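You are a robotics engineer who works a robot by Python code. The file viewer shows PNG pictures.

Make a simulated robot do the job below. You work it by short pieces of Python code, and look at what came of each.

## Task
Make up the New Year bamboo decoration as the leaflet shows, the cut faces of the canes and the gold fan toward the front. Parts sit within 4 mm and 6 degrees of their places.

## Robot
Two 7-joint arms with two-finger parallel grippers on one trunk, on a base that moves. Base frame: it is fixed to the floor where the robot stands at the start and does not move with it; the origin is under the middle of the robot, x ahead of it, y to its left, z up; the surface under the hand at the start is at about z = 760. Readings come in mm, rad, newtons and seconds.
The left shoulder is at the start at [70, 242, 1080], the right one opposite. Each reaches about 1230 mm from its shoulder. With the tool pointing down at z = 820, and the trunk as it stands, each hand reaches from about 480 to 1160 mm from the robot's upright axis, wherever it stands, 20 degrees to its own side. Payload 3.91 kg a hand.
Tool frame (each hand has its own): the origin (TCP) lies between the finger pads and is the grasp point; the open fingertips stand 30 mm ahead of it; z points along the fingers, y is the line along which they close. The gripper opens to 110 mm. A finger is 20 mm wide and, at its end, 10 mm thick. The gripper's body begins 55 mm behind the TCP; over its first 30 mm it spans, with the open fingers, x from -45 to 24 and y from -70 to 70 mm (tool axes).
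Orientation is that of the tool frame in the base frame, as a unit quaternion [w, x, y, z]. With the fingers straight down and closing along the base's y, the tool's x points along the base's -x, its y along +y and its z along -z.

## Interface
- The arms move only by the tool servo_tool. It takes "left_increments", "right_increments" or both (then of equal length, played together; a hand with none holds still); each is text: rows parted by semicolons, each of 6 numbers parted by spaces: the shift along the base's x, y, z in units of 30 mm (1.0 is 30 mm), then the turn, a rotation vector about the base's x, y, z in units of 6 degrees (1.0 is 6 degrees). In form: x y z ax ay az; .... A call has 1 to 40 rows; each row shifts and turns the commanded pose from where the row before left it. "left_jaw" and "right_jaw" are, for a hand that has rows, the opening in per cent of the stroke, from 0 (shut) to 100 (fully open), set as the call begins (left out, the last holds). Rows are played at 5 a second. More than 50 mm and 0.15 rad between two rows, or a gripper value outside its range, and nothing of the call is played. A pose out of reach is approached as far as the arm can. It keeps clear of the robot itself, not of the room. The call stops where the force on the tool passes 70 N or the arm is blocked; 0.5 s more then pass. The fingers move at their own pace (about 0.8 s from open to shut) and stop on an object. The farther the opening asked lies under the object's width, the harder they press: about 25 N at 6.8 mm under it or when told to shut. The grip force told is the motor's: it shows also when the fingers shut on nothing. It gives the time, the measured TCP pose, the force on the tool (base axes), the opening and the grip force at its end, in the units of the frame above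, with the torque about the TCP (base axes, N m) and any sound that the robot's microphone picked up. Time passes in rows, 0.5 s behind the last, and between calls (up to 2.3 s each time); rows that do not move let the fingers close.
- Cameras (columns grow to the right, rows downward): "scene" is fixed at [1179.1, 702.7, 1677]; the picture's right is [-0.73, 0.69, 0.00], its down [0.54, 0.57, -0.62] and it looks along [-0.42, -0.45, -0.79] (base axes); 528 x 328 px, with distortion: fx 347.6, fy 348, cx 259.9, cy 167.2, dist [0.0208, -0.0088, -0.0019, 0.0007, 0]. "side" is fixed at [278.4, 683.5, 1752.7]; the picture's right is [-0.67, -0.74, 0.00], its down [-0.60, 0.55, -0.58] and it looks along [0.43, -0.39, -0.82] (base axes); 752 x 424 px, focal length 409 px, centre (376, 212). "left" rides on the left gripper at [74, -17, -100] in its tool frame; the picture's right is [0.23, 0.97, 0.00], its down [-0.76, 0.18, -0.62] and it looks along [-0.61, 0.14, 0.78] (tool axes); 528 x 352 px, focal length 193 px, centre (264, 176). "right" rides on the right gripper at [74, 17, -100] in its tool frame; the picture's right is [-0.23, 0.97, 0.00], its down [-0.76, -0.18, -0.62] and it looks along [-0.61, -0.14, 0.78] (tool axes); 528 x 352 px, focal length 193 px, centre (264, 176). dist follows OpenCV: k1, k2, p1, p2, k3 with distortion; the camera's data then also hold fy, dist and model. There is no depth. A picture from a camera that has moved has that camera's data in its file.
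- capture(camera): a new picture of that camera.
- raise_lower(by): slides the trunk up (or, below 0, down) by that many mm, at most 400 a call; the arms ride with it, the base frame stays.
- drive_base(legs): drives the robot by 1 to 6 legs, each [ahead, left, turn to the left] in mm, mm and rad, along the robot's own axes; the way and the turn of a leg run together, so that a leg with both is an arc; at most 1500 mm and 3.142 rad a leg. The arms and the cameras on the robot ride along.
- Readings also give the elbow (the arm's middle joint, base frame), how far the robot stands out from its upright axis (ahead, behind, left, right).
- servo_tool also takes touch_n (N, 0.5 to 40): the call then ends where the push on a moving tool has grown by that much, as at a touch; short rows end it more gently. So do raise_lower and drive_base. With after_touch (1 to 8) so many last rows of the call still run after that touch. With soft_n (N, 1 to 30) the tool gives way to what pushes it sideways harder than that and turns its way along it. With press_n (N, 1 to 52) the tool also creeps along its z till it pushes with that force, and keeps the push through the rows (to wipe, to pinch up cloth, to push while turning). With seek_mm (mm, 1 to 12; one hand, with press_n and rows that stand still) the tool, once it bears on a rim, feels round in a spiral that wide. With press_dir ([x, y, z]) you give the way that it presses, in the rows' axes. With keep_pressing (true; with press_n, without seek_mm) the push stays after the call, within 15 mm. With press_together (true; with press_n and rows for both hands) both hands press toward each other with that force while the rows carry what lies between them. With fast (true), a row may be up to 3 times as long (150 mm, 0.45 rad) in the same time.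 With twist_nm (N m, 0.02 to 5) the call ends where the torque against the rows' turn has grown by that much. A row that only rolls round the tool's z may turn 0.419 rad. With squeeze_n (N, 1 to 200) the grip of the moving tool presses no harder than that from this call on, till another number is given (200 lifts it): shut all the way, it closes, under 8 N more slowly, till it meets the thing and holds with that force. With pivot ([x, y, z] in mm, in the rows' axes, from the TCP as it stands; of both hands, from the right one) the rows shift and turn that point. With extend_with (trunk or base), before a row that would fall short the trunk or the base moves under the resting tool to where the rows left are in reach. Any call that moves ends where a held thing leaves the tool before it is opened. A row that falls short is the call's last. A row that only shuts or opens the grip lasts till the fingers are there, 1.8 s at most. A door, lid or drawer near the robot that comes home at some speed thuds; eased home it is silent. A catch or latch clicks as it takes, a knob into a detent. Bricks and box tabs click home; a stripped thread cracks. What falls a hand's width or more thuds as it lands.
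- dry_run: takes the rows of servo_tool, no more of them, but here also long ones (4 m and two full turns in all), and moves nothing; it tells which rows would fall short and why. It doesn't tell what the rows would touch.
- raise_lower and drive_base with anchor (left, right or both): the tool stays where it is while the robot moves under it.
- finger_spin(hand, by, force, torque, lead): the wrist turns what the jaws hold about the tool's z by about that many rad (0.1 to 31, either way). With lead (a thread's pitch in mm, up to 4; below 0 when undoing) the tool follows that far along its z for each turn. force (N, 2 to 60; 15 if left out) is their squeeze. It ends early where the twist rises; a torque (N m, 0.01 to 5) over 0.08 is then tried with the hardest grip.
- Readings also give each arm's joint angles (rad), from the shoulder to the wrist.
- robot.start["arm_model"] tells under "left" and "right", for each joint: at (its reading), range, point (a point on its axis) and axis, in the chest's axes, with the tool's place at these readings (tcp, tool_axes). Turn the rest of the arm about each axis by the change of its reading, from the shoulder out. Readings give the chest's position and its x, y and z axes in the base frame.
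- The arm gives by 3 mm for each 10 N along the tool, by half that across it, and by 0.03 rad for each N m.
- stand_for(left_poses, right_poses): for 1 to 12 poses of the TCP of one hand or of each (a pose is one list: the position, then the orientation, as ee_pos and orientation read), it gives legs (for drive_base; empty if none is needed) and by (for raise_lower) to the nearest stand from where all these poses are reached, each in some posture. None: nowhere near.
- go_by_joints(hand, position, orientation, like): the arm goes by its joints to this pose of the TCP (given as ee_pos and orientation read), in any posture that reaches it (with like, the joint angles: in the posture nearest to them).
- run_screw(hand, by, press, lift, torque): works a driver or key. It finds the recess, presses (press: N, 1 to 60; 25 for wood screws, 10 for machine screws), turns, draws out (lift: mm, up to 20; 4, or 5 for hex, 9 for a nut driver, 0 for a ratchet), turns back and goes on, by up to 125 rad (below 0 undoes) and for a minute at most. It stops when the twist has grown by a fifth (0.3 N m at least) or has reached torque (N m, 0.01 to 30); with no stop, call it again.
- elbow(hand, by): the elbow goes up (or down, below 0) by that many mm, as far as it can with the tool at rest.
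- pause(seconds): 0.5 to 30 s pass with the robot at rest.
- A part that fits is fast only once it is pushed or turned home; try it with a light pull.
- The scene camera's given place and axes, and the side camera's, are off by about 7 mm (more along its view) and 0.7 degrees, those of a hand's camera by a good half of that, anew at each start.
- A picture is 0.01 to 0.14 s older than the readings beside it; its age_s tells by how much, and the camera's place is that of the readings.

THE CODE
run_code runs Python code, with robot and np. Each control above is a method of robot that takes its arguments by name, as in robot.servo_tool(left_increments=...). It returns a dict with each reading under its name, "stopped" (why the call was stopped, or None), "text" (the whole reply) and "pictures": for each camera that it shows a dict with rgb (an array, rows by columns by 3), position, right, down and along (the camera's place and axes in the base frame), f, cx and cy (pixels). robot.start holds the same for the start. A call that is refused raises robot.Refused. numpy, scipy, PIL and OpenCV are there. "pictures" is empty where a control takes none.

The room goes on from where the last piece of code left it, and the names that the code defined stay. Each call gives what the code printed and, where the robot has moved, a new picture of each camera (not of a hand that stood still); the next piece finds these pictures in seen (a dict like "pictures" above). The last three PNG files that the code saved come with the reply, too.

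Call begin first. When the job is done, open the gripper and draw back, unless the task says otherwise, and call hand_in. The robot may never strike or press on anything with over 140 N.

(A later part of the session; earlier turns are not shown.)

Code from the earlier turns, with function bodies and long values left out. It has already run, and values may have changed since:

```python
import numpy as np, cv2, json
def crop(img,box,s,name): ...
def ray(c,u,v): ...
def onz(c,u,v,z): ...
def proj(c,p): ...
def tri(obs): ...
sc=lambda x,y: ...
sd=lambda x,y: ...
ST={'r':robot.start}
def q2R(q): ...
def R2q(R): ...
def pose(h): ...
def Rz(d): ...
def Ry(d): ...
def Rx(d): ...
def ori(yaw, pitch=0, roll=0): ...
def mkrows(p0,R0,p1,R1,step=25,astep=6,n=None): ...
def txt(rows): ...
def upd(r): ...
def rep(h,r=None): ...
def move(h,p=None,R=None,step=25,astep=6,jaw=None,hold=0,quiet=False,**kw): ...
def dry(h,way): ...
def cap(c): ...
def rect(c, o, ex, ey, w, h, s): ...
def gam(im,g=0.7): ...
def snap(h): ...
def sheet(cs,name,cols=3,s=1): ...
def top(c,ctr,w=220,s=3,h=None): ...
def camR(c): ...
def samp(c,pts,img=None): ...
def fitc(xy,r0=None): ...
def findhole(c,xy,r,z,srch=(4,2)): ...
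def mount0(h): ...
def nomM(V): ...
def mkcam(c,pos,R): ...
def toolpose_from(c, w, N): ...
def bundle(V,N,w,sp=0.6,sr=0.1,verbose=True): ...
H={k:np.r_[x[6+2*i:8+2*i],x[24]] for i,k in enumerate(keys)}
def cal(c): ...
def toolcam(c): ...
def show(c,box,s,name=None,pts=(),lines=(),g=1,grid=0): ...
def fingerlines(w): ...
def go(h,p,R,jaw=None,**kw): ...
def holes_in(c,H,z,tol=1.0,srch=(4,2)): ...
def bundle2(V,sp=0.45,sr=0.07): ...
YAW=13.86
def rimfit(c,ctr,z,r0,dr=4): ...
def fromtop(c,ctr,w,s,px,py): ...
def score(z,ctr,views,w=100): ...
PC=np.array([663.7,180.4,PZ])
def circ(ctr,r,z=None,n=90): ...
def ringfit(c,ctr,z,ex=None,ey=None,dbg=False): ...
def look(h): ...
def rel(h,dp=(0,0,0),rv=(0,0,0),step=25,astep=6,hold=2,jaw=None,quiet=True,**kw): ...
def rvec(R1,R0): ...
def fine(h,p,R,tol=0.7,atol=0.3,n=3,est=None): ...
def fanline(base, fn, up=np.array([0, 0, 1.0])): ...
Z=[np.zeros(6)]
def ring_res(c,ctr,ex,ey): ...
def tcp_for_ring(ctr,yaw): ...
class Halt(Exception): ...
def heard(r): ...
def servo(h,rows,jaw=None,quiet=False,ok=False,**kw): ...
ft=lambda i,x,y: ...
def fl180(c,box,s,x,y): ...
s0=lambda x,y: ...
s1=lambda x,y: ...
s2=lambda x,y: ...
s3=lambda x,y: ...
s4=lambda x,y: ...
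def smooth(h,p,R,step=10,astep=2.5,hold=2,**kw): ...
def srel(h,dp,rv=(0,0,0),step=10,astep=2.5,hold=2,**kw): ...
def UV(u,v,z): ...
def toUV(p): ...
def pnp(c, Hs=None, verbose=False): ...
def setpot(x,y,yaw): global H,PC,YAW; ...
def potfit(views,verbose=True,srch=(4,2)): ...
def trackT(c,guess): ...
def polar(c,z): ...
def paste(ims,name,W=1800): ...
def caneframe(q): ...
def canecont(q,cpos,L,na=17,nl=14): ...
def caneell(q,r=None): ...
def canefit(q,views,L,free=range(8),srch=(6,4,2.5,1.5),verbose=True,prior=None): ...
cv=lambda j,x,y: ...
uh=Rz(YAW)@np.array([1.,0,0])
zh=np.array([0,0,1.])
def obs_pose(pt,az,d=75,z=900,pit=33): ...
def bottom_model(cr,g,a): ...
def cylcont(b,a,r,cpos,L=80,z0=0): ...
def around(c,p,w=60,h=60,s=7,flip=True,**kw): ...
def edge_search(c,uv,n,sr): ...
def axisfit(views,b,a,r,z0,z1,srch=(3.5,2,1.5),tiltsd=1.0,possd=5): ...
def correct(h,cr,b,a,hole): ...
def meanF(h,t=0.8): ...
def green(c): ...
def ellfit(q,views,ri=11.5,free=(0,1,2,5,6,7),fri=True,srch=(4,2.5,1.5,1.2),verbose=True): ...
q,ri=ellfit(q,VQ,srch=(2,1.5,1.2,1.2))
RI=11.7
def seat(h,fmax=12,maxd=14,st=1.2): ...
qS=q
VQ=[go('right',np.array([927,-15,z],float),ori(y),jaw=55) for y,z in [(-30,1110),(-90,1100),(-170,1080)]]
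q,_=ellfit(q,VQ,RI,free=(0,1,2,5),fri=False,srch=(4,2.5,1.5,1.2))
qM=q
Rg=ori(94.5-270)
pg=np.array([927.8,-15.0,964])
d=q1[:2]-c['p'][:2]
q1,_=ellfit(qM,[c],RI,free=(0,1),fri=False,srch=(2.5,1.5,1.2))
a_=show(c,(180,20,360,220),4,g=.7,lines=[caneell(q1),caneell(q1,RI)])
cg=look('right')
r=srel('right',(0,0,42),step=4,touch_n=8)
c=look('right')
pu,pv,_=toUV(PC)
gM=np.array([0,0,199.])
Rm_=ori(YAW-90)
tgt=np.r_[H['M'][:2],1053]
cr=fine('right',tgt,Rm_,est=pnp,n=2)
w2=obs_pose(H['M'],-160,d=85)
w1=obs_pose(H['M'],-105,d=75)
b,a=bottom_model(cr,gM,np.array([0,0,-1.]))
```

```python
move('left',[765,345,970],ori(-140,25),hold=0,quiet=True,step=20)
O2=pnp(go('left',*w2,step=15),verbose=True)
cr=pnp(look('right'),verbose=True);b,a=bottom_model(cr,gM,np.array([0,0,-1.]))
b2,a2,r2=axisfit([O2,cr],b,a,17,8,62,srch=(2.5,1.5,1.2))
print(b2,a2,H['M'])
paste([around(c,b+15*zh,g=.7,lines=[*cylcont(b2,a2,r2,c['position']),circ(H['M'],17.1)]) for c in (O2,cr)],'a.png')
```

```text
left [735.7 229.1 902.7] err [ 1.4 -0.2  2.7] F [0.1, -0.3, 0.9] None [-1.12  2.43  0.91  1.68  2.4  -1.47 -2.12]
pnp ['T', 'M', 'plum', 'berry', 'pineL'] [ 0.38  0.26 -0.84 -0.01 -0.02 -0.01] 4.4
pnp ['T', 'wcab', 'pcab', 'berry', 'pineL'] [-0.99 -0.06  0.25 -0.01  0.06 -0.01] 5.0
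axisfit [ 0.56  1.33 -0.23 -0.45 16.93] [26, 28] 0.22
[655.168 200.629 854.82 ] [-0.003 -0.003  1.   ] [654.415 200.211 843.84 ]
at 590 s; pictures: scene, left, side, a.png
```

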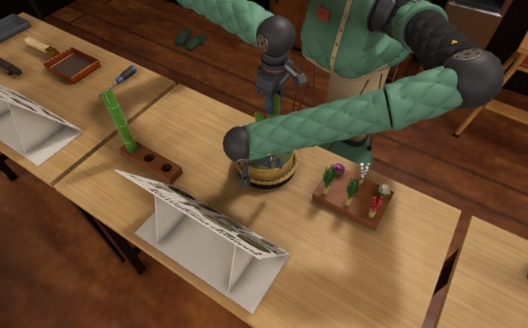

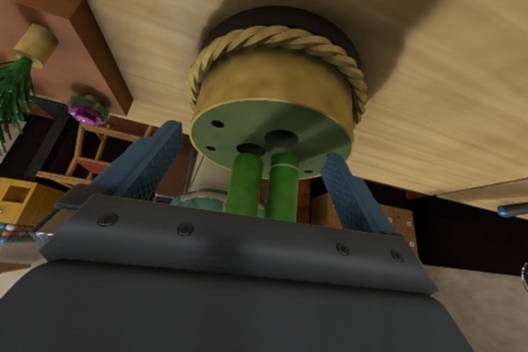

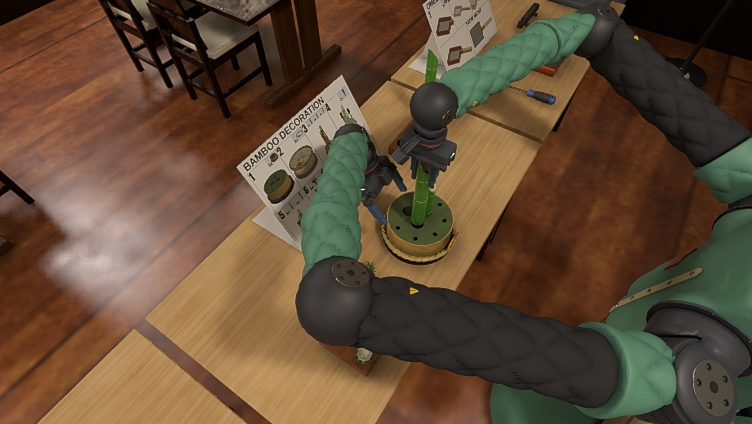

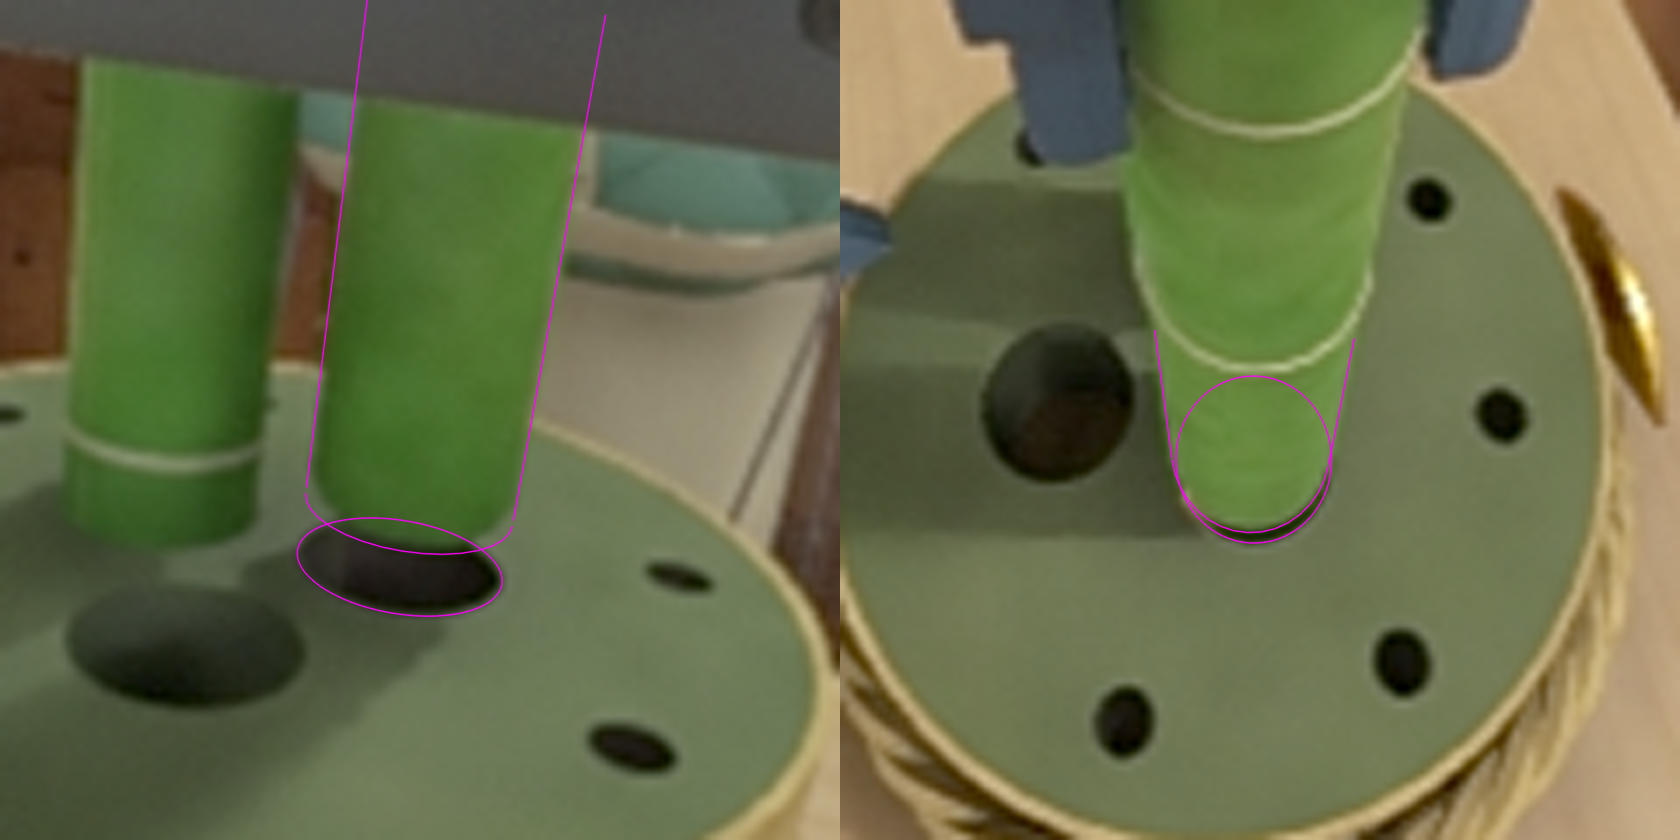

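```python
correct('right',cr,b2,a2,H['M'])
def insert(h,steps,tn=6,st=1.5):
    for dz in steps:
        r=rel(h,(0,0,dz),step=st,touch_n=tn);F,Tq=meanF(h);print(r[h+'_ee_pos'],F,Tq)
        if r['stopped']: return False
    return True
ok=insert('right',(-16,-14,-14,-13))
cr=pnp(look('right'));print(bottom_model(cr,gM,np.array([0,0,-1.])))
O=pnp(look('left'))
paste([around(O,H['M']+15*zh,g=.7)],'a.png')
```

```text
correct [-0.08  0.22  0.  ] [-0.18  0.19  0.  ]
[655.7, 199.5, 1037.4] [-1.  -0.2 -0.7] [-0.02 -0.01  0.01]
[655.6, 200.0, 1022.5] [0.2 0.7 0.2] [-0.01 -0.02  0.01]
[656.0, 199.3, 1008.5] [-0.7 -0.7 -0.6] [-0.01  0.12 -0.02]
[655.0, 201.0, 995.9] [-0.6 -0.5 -0.9] [-0.02  0.05  0.  ]
(array([654.173, 199.335, 796.994]), array([0.003, 0.006, 1.   ]))
at 606 s; pictures: scene, right, side, a.png
```

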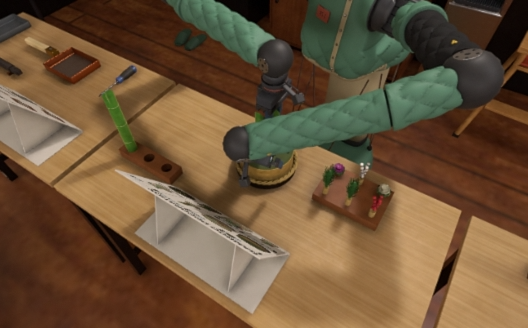

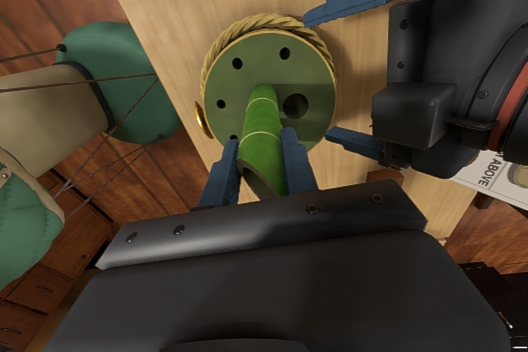

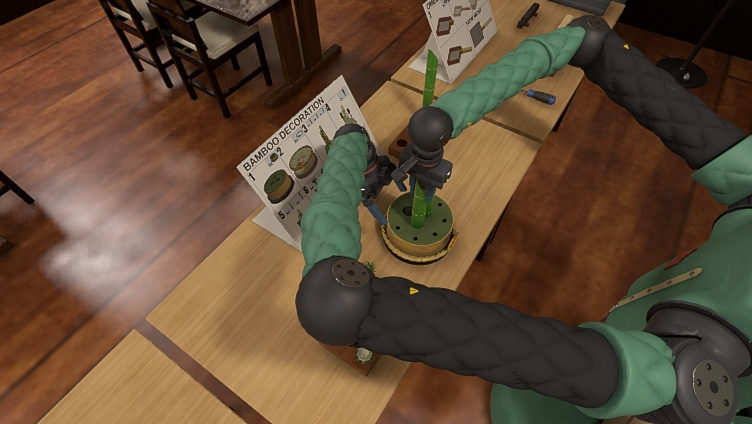

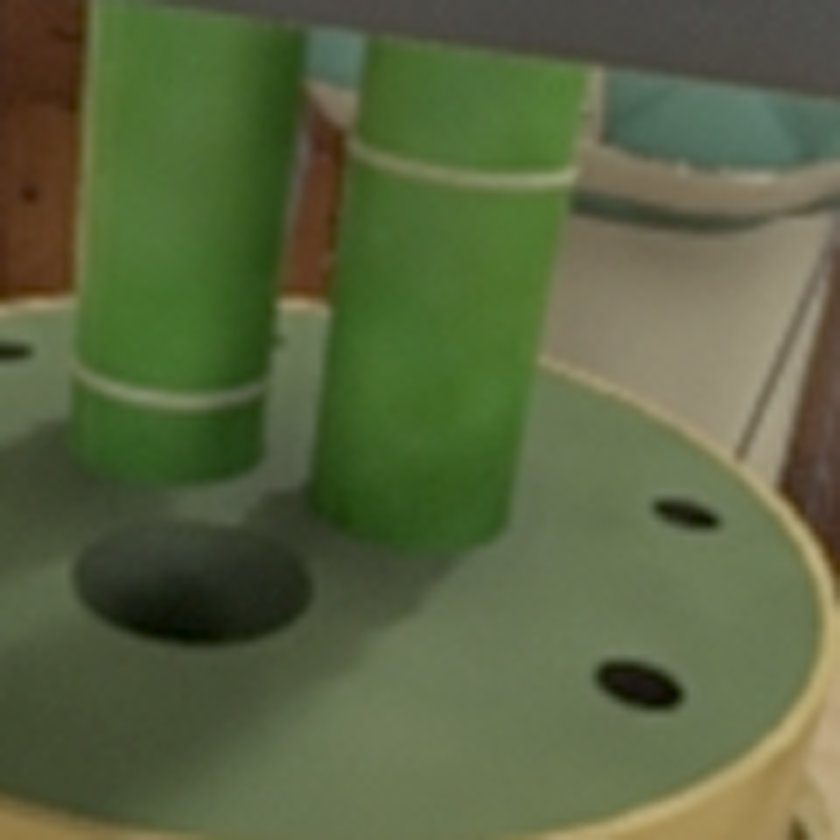

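```python
seat('right',10)
servo('right',Z*3,jaw=45)
r=rel('right',(0,0,95),step=8,touch_n=5);assert not r['stopped']
VQ=[pnp(look('right'))]
move('left',[775,345,985],ori(-140,25),hold=0,quiet=True,step=20)
move('left',[740,500,1050],ori(-110,10),hold=2,quiet=True)
VQ.append(pnp(go('right',np.r_[H['M'][:2],1095],ori(0),jaw=60)))
q=qM.copy();q[5]=YAW+180;q[:3]=[*H['M'][:2],1013.8]
q,_=ellfit(q,VQ,RI,free=(0,1,2,5),fri=False,srch=(2.5,1.5,1.2));qM2=q
print(potfit(VQ),H['M'])
paste([around(c,q[:3],w=55,h=55,s=6,g=.8,lines=[caneell(q),caneell(q,ri),caneell(qS)]) for c in VQ],'a.png')
```

```text
1.2 [655.8, 199.7, 996.0] [-0.3 -0.2 -0.4] [-0.01  0.01 -0.01]
   2.4 [656.2, 199.5, 993.8] [-1.2  0.6 -0.5] [ 0.05  0.19 -0.01]
   3.6 [655.2, 199.3, 992.7] [ 0.3 -0.5  1.2] [-0.03 -0.01 -0.07]
   4.8 [655.5, 199.5, 992.6] [0.9 0.2 3.5] [-0.07  0.04  0.02]
   6.0 [655.5, 199.6, 992.6] [-1.5 -0.6  4.3] [-0.03  0.09  0.  ]
   7.2 [655.7, 199.7, 992.6] [-0.1 -1.1  6. ] [-0.09  0.12 -0.02]
   8.4 [655.6, 200.4, 991.8] [-0.4 -0.5 11.2] [-0.1   0.11  0.01]
  unloaded [-0.4 -1.   3.2] [-0.08  0.02  0.  ]
right t=616.4 pos [655.7 200.3 991.3] F [0.0, 0.1, 0.3] T [0.02, -0.03, 0.01] w 49.0 g 0.1 stop: None
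right [ 657.2  200.9 1095.3] err [2.8 0.7 0.3] F [0.3, -1.5, 0.1] None [ 1.78  0.16 -1.4   1.67 -1.35  1.75 -1.6 ]
ell [ 654.89  200.08 1013.73    0.      0.    192.94   17.     56.5 ] ri 11.7 [90, 90] 0.11
6 [663.43 180.34  13.93] 0.17
5 [663.4  180.38  13.96] 0.15
[663.419 180.364  13.942] [654.415 200.211 843.84 ]
at 629 s; pictures: scene, right, left, side, a.png
```

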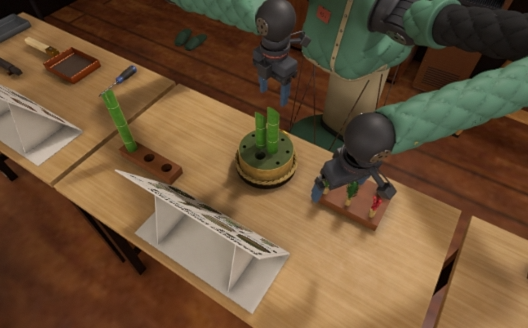

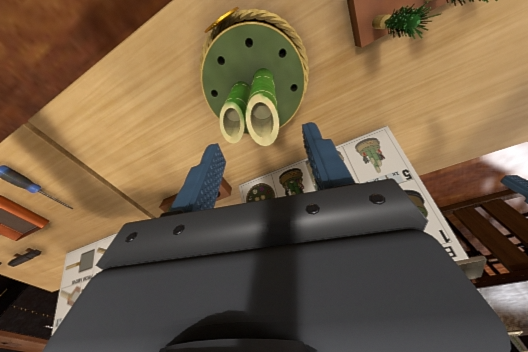

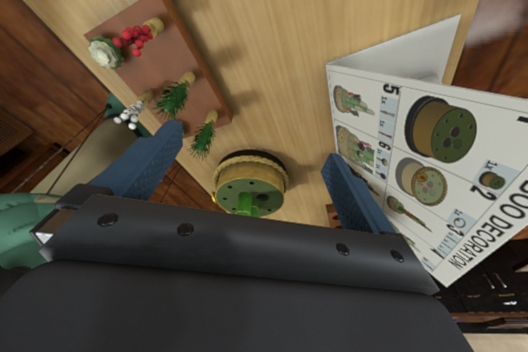

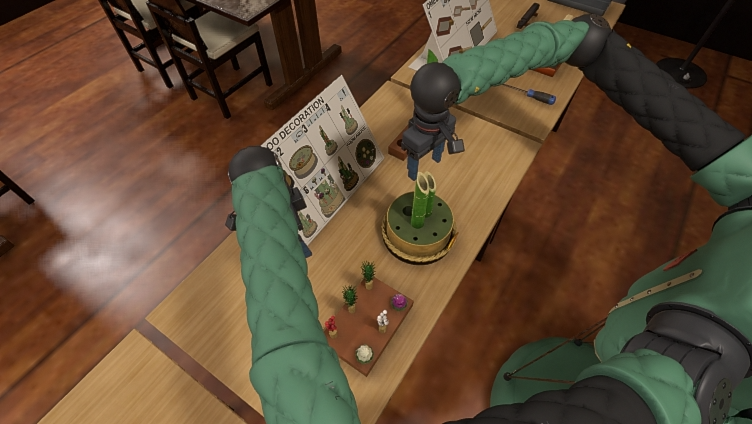

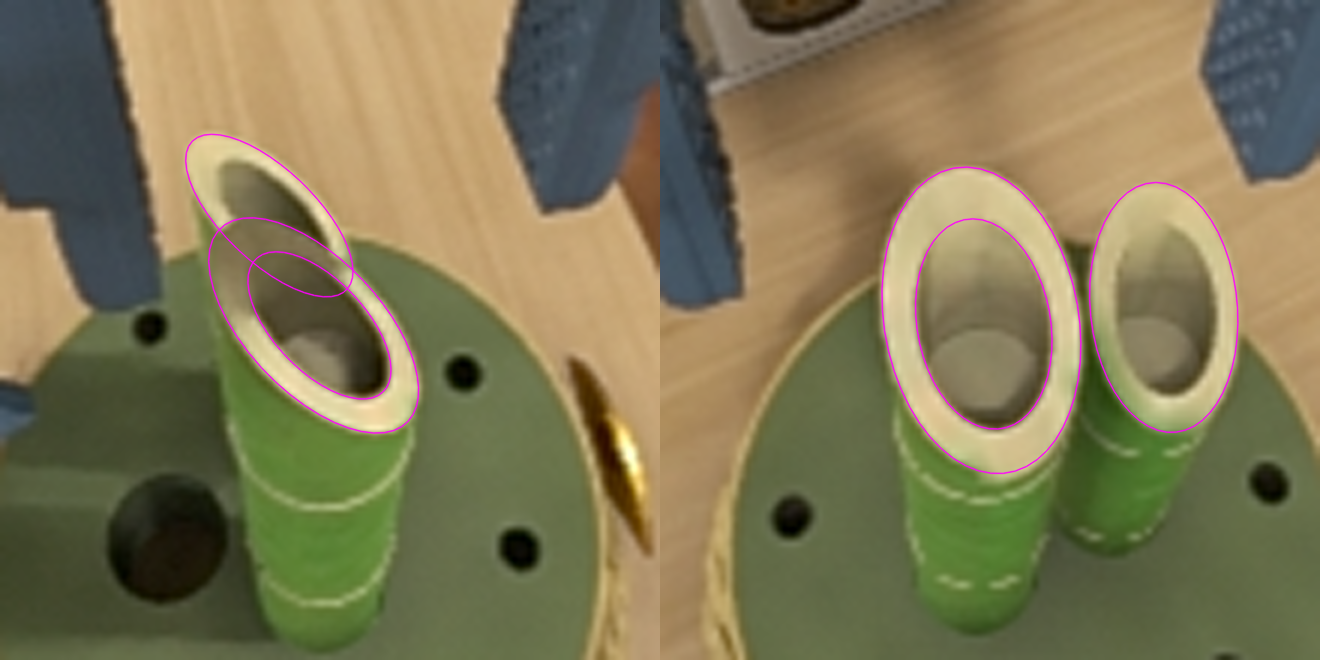

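```python
move('right',[760,100,1150],ori(0),quiet=True)
VQ=[go('right',np.array([964.7,-165.5,z],float),ori(y),jaw=55) for y,z in [(10,1140),(-180,1135),(-250,1135)]]
q=np.array([964.7,-165.5,1030,0,0,-97.5,17,56.5])
q,_=ellfit(q,VQ,RI,free=(0,1,2,5),fri=False,srch=(4,2.5,1.5,1.2));qT=q
for c in VQ: ellfit(q,[c],RI,free=(0,1,5),fri=False,srch=(2,1.5,1.2))
paste([around(c,q[:3],w=45,h=45,s=6,g=.8,lines=[caneell(q),caneell(q,RI)]) for c in VQ],'a.png')
```

```text
right [ 965.5 -166.6 1139. ] err [ 0.8 -1.1 -1. ] F [-0.2, -0.9, -0.5] None [ 1.85  0.45 -1.55  1.11 -1.41  1.8  -2.63]
right [ 966.1 -164.1 1138.2] err [1.4 1.4 3.2] F [-0.3, 0.6, -0.2] None [ 1.8   0.45 -1.46  1.11 -1.47  1.84 -2.99]
right [ 964.9 -165.4 1138.3] err [0.2 0.1 3.3] F [0.1, 0.5, -0.4] None [ 1.8   0.45 -1.46  1.11 -1.47  1.84 -2.99]
ell [ 963.92 -166.64 1031.43    0.      0.    -93.37   17.     56.5 ] ri 11.7 [92, 87, 84] 0.31
ell [ 964.53 -166.68 1031.43    0.      0.    -94.23   17.     56.5 ] ri 11.7 [87] 0.17
ell [ 963.99 -166.28 1031.43    0.      0.    -93.56   17.     56.5 ] ri 11.7 [85] 0.1
ell [ 963.42 -166.95 1031.43    0.      0.    -93.69   17.     56.5 ] ri 11.7 [84] 0.11
at 638 s; pictures: scene, right, side, a.png
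```

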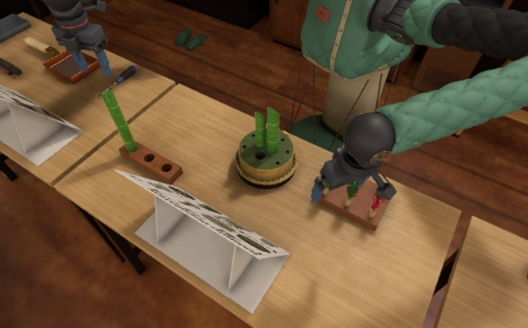

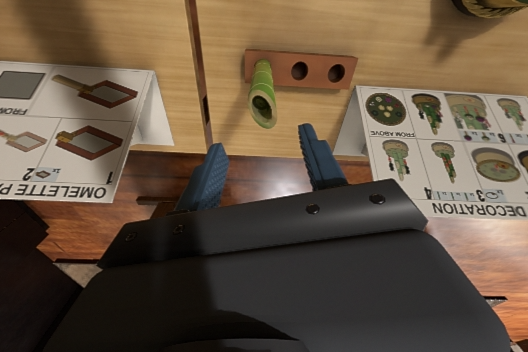

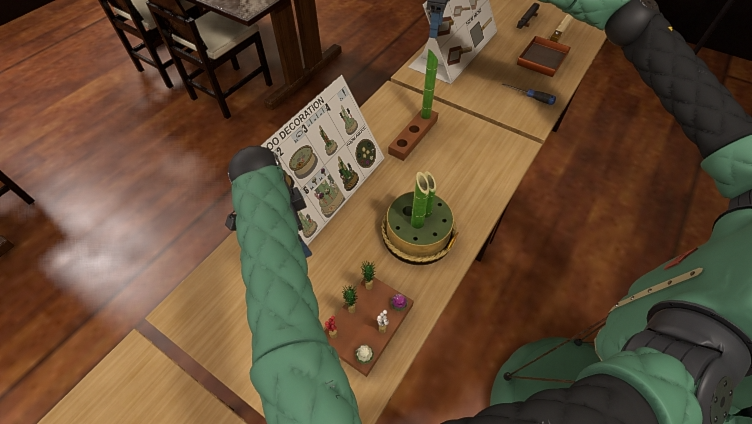

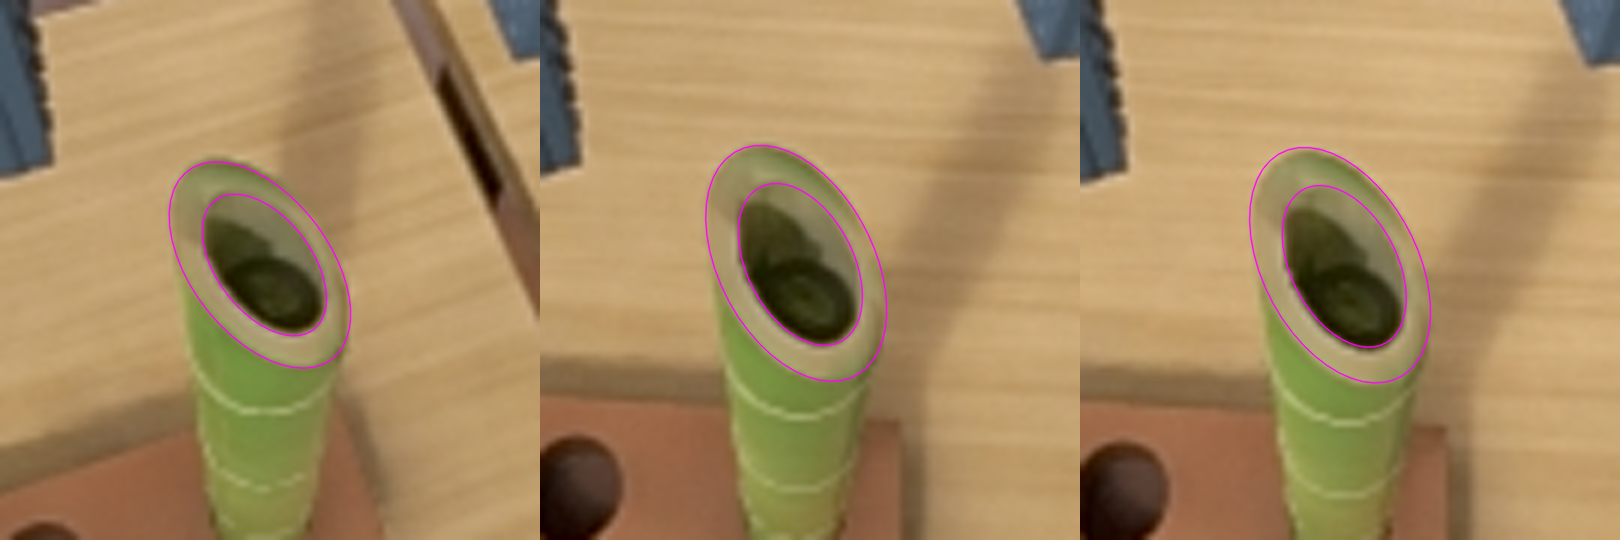

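```python
print(ST['r']['text'][-400:])
def yaw_of(R): 
    x=-R[:,0];return np.degrees(np.arctan2(x[1],x[0]))
print(yaw_of(pose('right')[1]))
rel('right',(0,0,0),(0,0,-30),hold=3);print(yaw_of(pose('right')[1]),ST['r']['right_ee_pos'],ST['r']['right_joint angles'])
```

```text
right_width: 60.0
right_gripper_force: 0.0
right_joint angles: [1.803, 0.449, -1.461, 1.11, -1.473, 1.841, -2.99]
right_elbow: [558.0, -442.5, 1194.3]
trunk travel left (down, up): [-522.0, 418.0]
robot x, y, heading: [-0.0, -0.9, 0.006]
stands out: [1029.0, 270.0, 801.0, 530.0]
chest position: [11.2, 1.9, 1076.2]
chest axes: [[0.9999, 0.0, -0.0102], [0.0, 1.0, -0.0025], [0.0102, 0.0025, 0.9999]]
30.74133366444277
1.0312961868398636 [964.4, -165.3, 1137.8] [1.806, 0.45, -1.47, 1.115, -1.47, 1.836, -2.47]
at 640 s; pictures: scene, right, side
```

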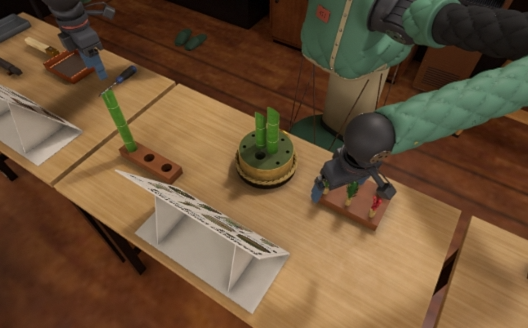

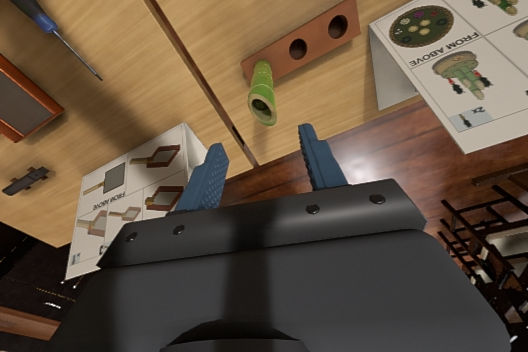

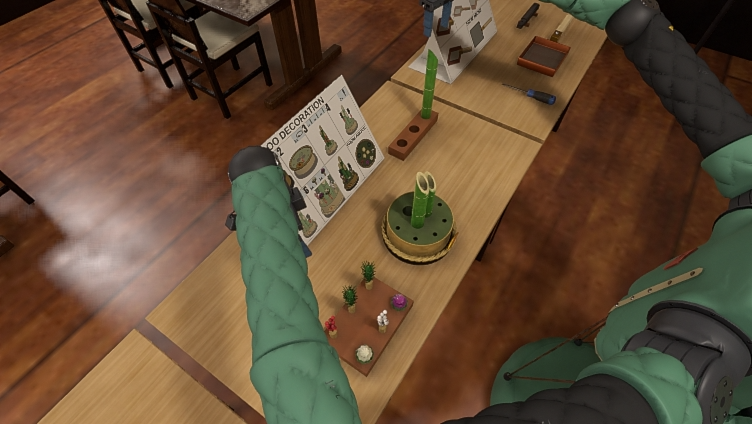

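```python
VQ+=[go('right',np.array([964,-166.3,z],float),ori(y)) for y,z in [(-94,1125),(-200,1125)]]
q,_=ellfit(qT,VQ,RI,free=(0,1,2,5),fri=False,srch=(3,2,1.5,1.2));qT=q
for c in VQ[-2:]: ellfit(q,[c],RI,free=(0,1,5),fri=False,srch=(2,1.5,1.2))
paste([around(c,q[:3],w=45,h=45,s=6,g=.8,lines=[caneell(q),caneell(q,RI)]) for c in VQ[-2:]],'a.png')
phi=qT[5];Rg=ori(phi);pg=np.r_[qT[:2],qT[2]+25.7-46]
move('right',pg+[0,0,95],Rg,hold=2,quiet=True)
c=fine('right',pg+[0,0,88],Rg,n=2,tol=.6)
q1,_=ellfit(qT,[c],RI,free=(0,1),fri=False,srch=(2.5,1.5,1.2));d=q1[:2]-c['p'][:2];print(d)
assert np.linalg.norm(d)<3
r=rel('right',(d[0]*.7,d[1]*.7,-88),step=8,touch_n=4);assert not r['stopped']
c=look('right');print(c['p'],pg,rvec(c['R'],Rg))
servo('right',Z*2,jaw=36)
servo('right',Z*3,jaw=0)
print(meanF('right'))
cg=look('right');print(cg['p'])
r=srel('right',(0,0,42),step=4,touch_n=8);rep('right');assert not r['stopped']
```

```text
right [ 965.1 -165.9 1126.1] err [1.1 0.4 1.1] F [-0.1, 0.1, -0.3] None [ 1.81  0.46 -1.5   1.13 -1.46  1.82 -0.8 ]
right [ 964.2 -168.  1124. ] err [ 0.2 -1.7 -1. ] F [0.3, 0.2, -0.1] None [ 1.84  0.46 -1.56  1.13 -1.41  1.79  1.04]
ell [ 964.41 -166.56 1029.66    0.      0.    -95.97   17.     56.5 ] ri 11.7 [93, 85, 82, 81, 87] 0.28
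ell [ 963.95 -166.58 1029.66    0.      0.    -96.35   17.     56.5 ] ri 11.7 [86] 0.1
ell [ 964.62 -166.78 1029.66    0.      0.    -97.04   17.     56.5 ] ri 11.7 [91] 0.12
fine right at [ 963.4 -166.4 1097.5] err [ 1.   -0.17 -0.18] [-0.13 -0.1  -0.28] it 2
ell [ 963.98 -167.27 1029.66    0.      0.    -95.97   17.     56.5 ] ri 11.7 [81] 0.11
[ 0.576 -0.881]
[ 963.542 -167.349 1009.899] [ 964.408 -166.561 1009.359] [0.118 0.109 0.248]
right t=661.2 pos [ 963.6 -166.7 1008.6] F [0.3, -0.1, 0.1] T [-0.02, -0.01, -0.01] w 39.3 g 0.1 stop: None
right t=662.2 pos [ 964.  -166.9 1008.7] F [0.3, -0.9, 0.9] T [0.0, 0.03, 0.0] w 33.3 g 25.0 stop: None
(array([-0.1,  0.1,  1.4]), array([-0.05,  0.06,  0.01]))
[ 963.931 -167.085 1009.418]
right t=666.9 pos [ 964.3 -167.7 1051.7] F [0.3, -0.1, -1.3] T [0.0, 0.01, -0.01] w 33.3 g 25.6 stop: None
at 667 s; pictures: scene, right, side, a.png
```

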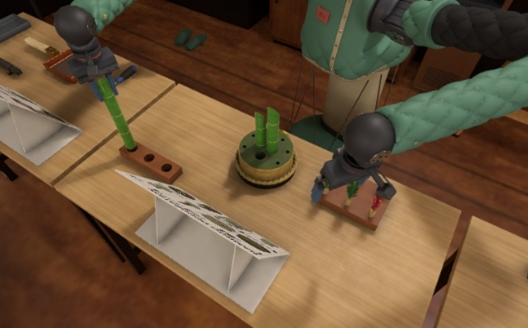

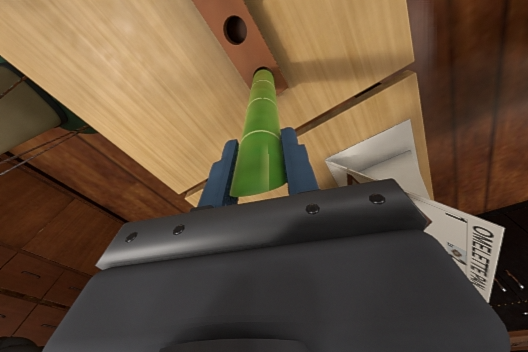

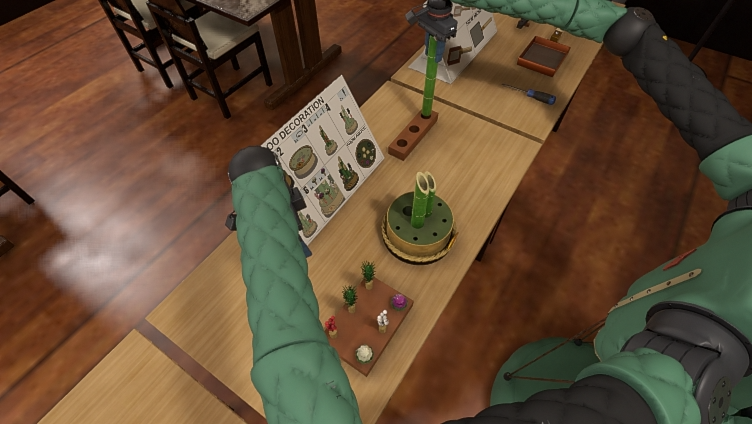

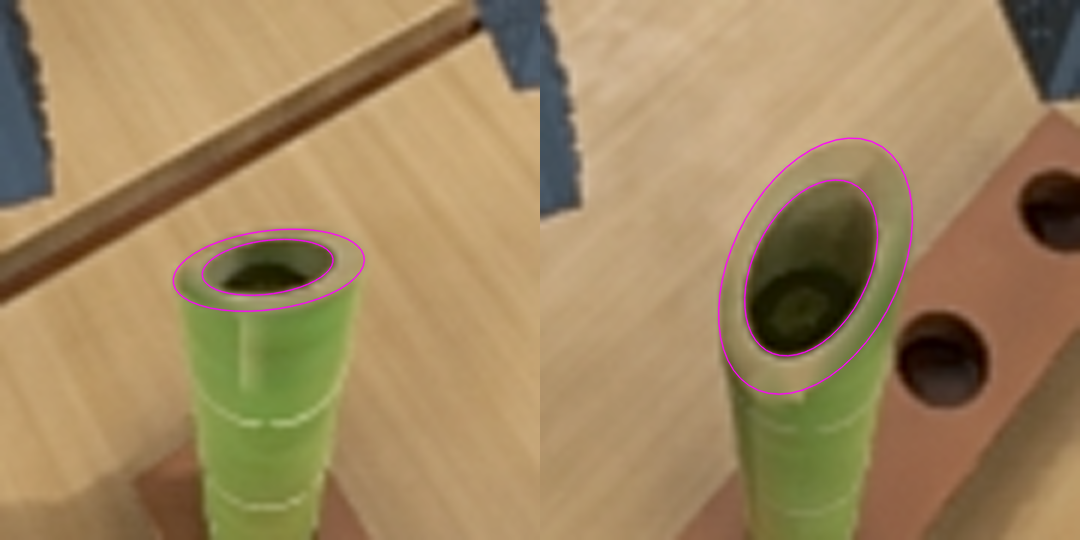

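```python
gT=np.array([0,0,244.4]);AZ=np.array([0,0,-1.])
srel('right',-80*uh+55*zh,step=7)
Rt=ori(YAW-180)
smooth('right',UV(pu+110,pv,1110),Rt,step=9,astep=3.2);rep('right')
smooth('right',UV(pu+46,pv,1110),Rt,step=8);rep('right')
tgt=np.r_[H['T'][:2],1099]
smooth('right',tgt,Rt,step=4)
cr=fine('right',tgt,Rt,est=pnp,n=2)
w1=obs_pose(H['T'],-95,d=80)
move('left',w1[0]+[20,110,90],w1[1],hold=0,quiet=True,step=20)
O1=pnp(go('left',*w1,step=15),verbose=True)
cr=pnp(look('right'),verbose=True);b,a=bottom_model(cr,gT,AZ)
b2,a2,r2=axisfit([O1,cr],b,a,17,8,62,srch=(2.5,1.5,1.2))
print(b2,a2,H['T'])
paste([around(c,b+15*zh,g=.7,lines=[*cylcont(b2,a2,r2,c['position']),circ(H['T'],17.1)]) for c in (O1,cr)],'a.png')
```

```text
right t=682.0 pos [ 767.1  208.3 1111.1] F [0.4, 0.4, -1.1] T [0.04, 0.03, -0.01] w 33.3 g 24.9 stop: None
right t=684.7 pos [ 709.6  191.6 1111.5] F [0.2, 0.5, -0.2] T [0.01, 0.02, 0.0] w 33.3 g 25.2 stop: None
fine right at [ 698.1  188.9 1099.8] err [ 0.39 -0.05 -0.84] [-0.23  0.23  0.12] it 2
left [705.8 269.9 900.1] err [0.3 1.3 0.1] F [-0.3, 0.5, 0.2] None [-0.94  2.17  0.74  1.95  2.36 -0.88 -1.17]
pnp ['berry', 'pineL'] [-0.44  0.62 -0.67  0.02 -0.   -0.01] 4.0
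pnp ['pineR', 'plum', 'berry', 'pineL'] [-0.3  -0.16 -0.01 -0.02  0.02 -0.01] 1.3
axisfit [-0.17 -0.07  0.01 -0.01 17.11] [25, 28] 0.1
[698.989 189.826 855.431] [-0.004 -0.004  1.   ] [698.515 188.877 843.84 ]
at 695 s; pictures: scene, right, left, side, a.png
```

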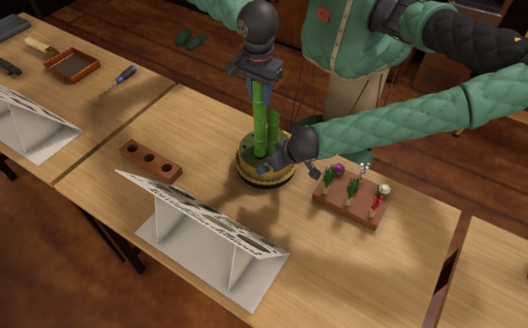

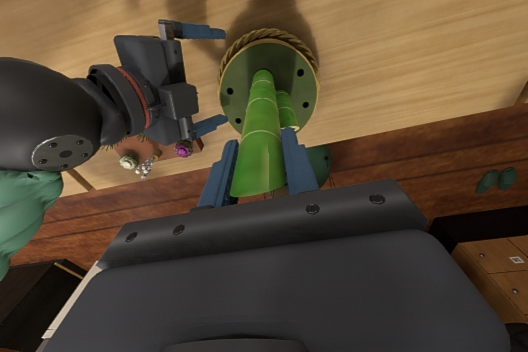

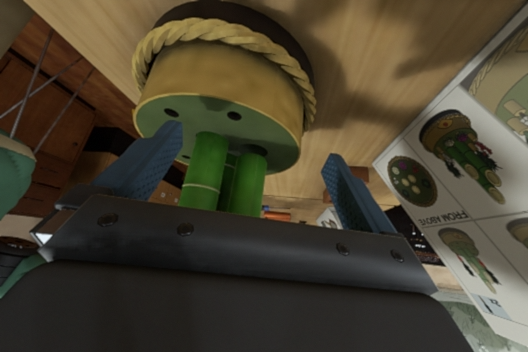

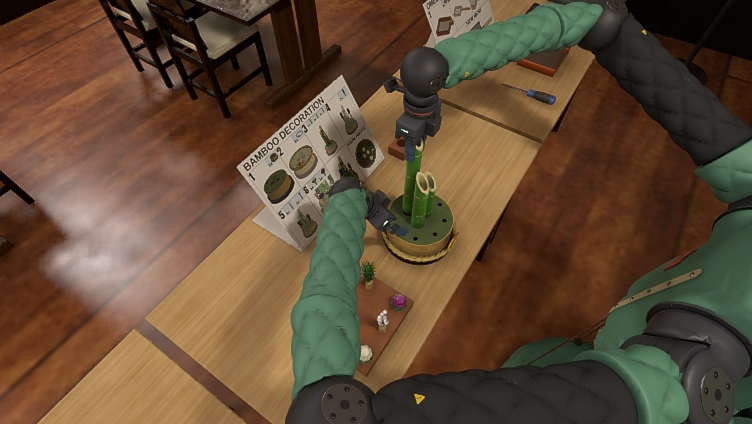

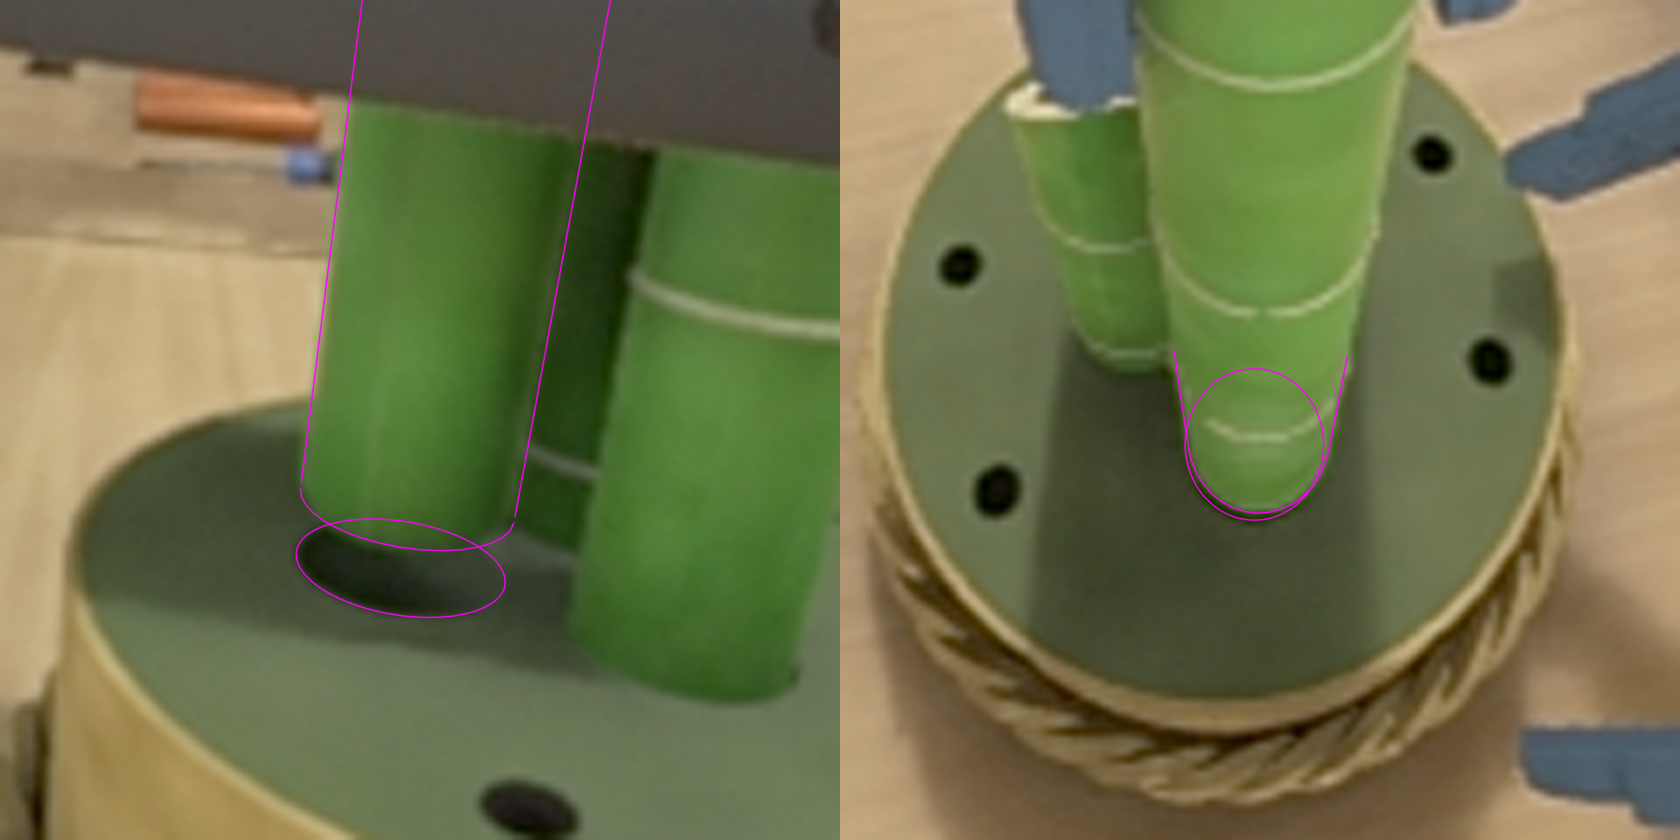

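```python
correct('right',cr,b2,a2,H['T'])
ok=insert('right',(-16,-14,-14,-14))
cr=pnp(look('right'));print(ok,bottom_model(cr,gT,AZ))
if ok:
    seat('right',10)
    cr=pnp(look('right'));print(bottom_model(cr,gT,AZ))
O=pnp(look('left'))
paste([around(O,H['T']+15*zh,g=.7)],'a.png')
```

```text
correct [0.46 0.05 0.  ] [-0.23  0.22  0.  ]
[697.7, 190.5, 1084.0] [-0.5  0.  -0.3] [ 0.01  0.   -0.02]
[698.6, 189.4, 1068.7] [ 0.1  0.4 -0.1] [-0.02  0.03  0.01]
[699.1, 189.5, 1056.3] [-0.6 -0.1 -1. ] [0.   0.01 0.  ]
[698.2, 189.3, 1041.0] [ 0.1 -0.2 -0.6] [ 0.01  0.03 -0.01]
True (array([698.574, 188.676, 796.839]), array([0.001, 0.001, 1.   ]))
   1.2 [698.2, 188.8, 1040.1] [-0.3  0.1 -1.2] [ 0.    0.04 -0.01]
   2.4 [698.8, 189.2, 1038.8] [0.  0.  1.1] [0.02 0.01 0.01]
   3.6 [698.8, 189.0, 1038.7] [ 0.  -0.6  4.4] [ 0.04  0.05 -0.02]
   4.8 [698.8, 188.9, 1038.7] [0.1 0.4 6.3] [0.   0.06 0.01]
   6.0 [698.7, 188.6, 1038.7] [ 0.7 -0.6  8.3] [0.02 0.03 0.02]
   7.2 [699.0, 189.0, 1038.7] [ 0.  -0.1 12.5] [-0.01  0.07  0.01]
  unloaded [0.4 0.6 4.2] [0.02 0.03 0.  ]
(array([698.533, 188.936, 794.781]), array([ 0.001, -0.002,  1.   ]))
at 720 s; pictures: scene, right, side, a.png
```

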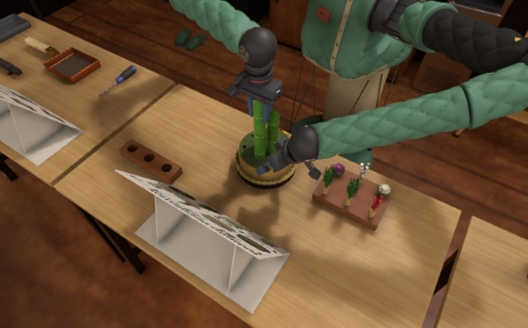

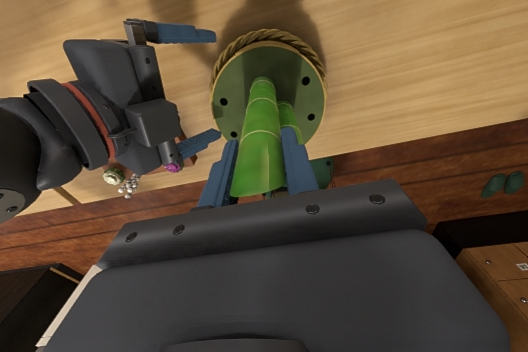

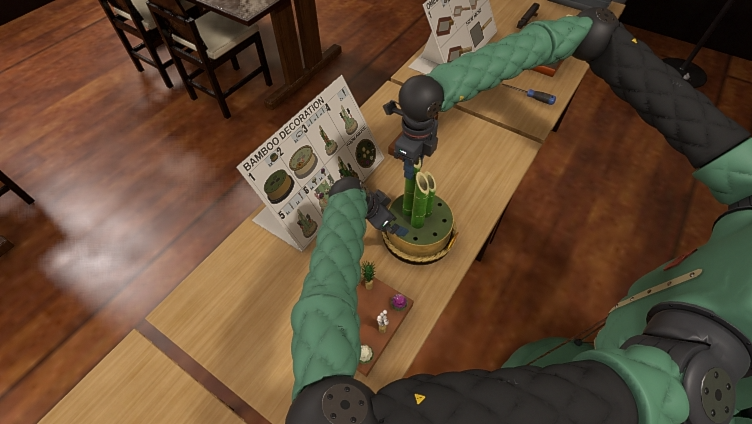

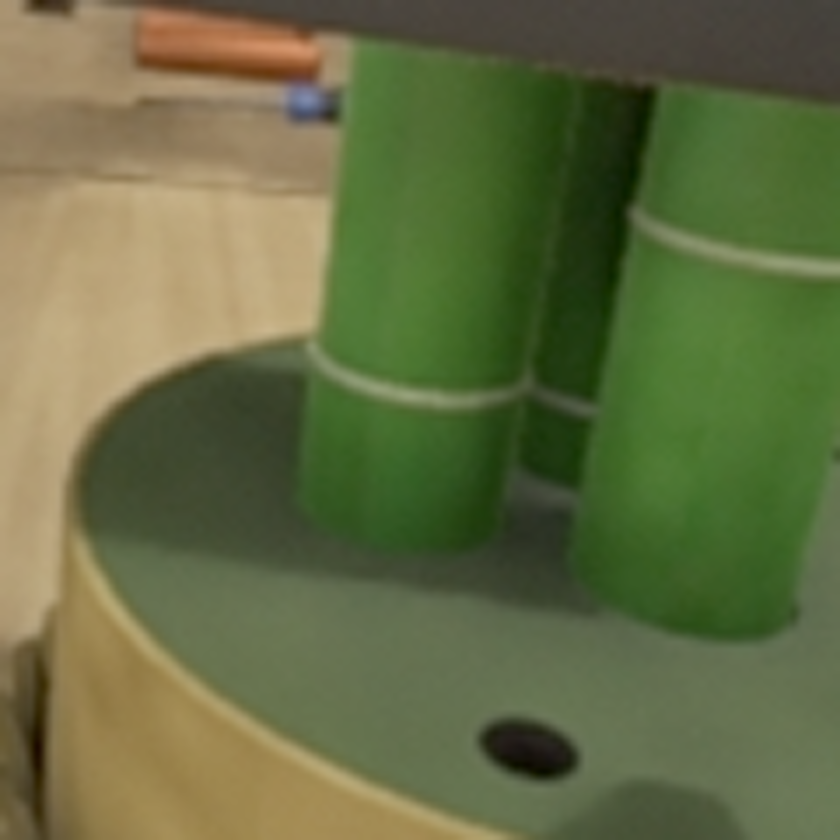

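```python
servo('right',Z*3,jaw=45)
r=rel('right',(0,0,95),step=8,touch_n=5);assert not r['stopped']
move('left',w1[0]+[30,130,110],w1[1],hold=0,quiet=True,step=20)
move('left',[680,560,1060],ori(-50,10),hold=2,quiet=True)
VQ=[pnp(look('right'))]
VQ+=[pnp(go('right',np.r_[H['T'][:2]+d,1140],ori(y),jaw=70)) for y,d in [(-50,[-10,0]),(30,[-15,-5])]]
q=qT.copy();q[5]=YAW+180;q[:3]=[*H['T'][:2],1058.8]
qT2,_=ellfit(q,VQ,RI,free=(0,1,2,5),fri=False,srch=(2.5,1.5,1.2))
qM2,_=ellfit(qM2,VQ[1:],RI,free=(0,1,2,5),fri=False,srch=(1.5,1.2))
qS,_=ellfit(qS,VQ[1:],RI,free=(0,1,2,5),fri=False,srch=(1.5,1.2))
print(potfit(VQ),H['T'],H['M'],H['S'])
paste([around(c,qM2[:3]+[20,-15,15],w=50,h=60,s=6,g=.8,lines=[caneell(qT2),caneell(qM2),caneell(qS)]) for c in VQ],'a.png')
```

```text
right t=721.5 pos [ 698.9  188.4 1038.7] F [-0.5, 0.0, 0.5] T [-0.02, 0.0, -0.05] w 49.4 g 0.0 stop: None
right [ 688.7  189.1 1139.6] err [ 0.2  0.2 -0.4] F [0.4, 0.3, -0.1] None [ 1.86  0.17 -1.42  1.58 -1.29  1.75 -0.82]
right [ 684.   182.9 1141.3] err [ 0.5 -1.   1.3] F [-0.6, -0.4, -0.6] None [ 1.87  0.18 -1.43  1.6  -1.28  1.75 -2.2 ]
ell [ 699.12  188.48 1058.71    0.      0.    193.07   17.     56.5 ] ri 11.7 [92, 87, 92] 0.19
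ell [ 655.28  200.14 1013.26    0.      0.    192.72   17.     56.5 ] ri 11.7 [95, 95] 0.12
ell [665.63 158.23 973.18   0.     0.   193.49  16.96  56.46] ri 11.7 [88, 96] 0.1
4 [663.36 180.41  13.85] 0.1
4 [663.45 180.35  13.82] 0.15
4 [663.4  180.34  13.9 ] 0.09
[663.403 180.367  13.856] [698.515 188.877 843.84 ] [654.415 200.211 843.84 ] [664.713 158.389 843.84 ]
at 740 s; pictures: scene, right, left, side, a.png
```

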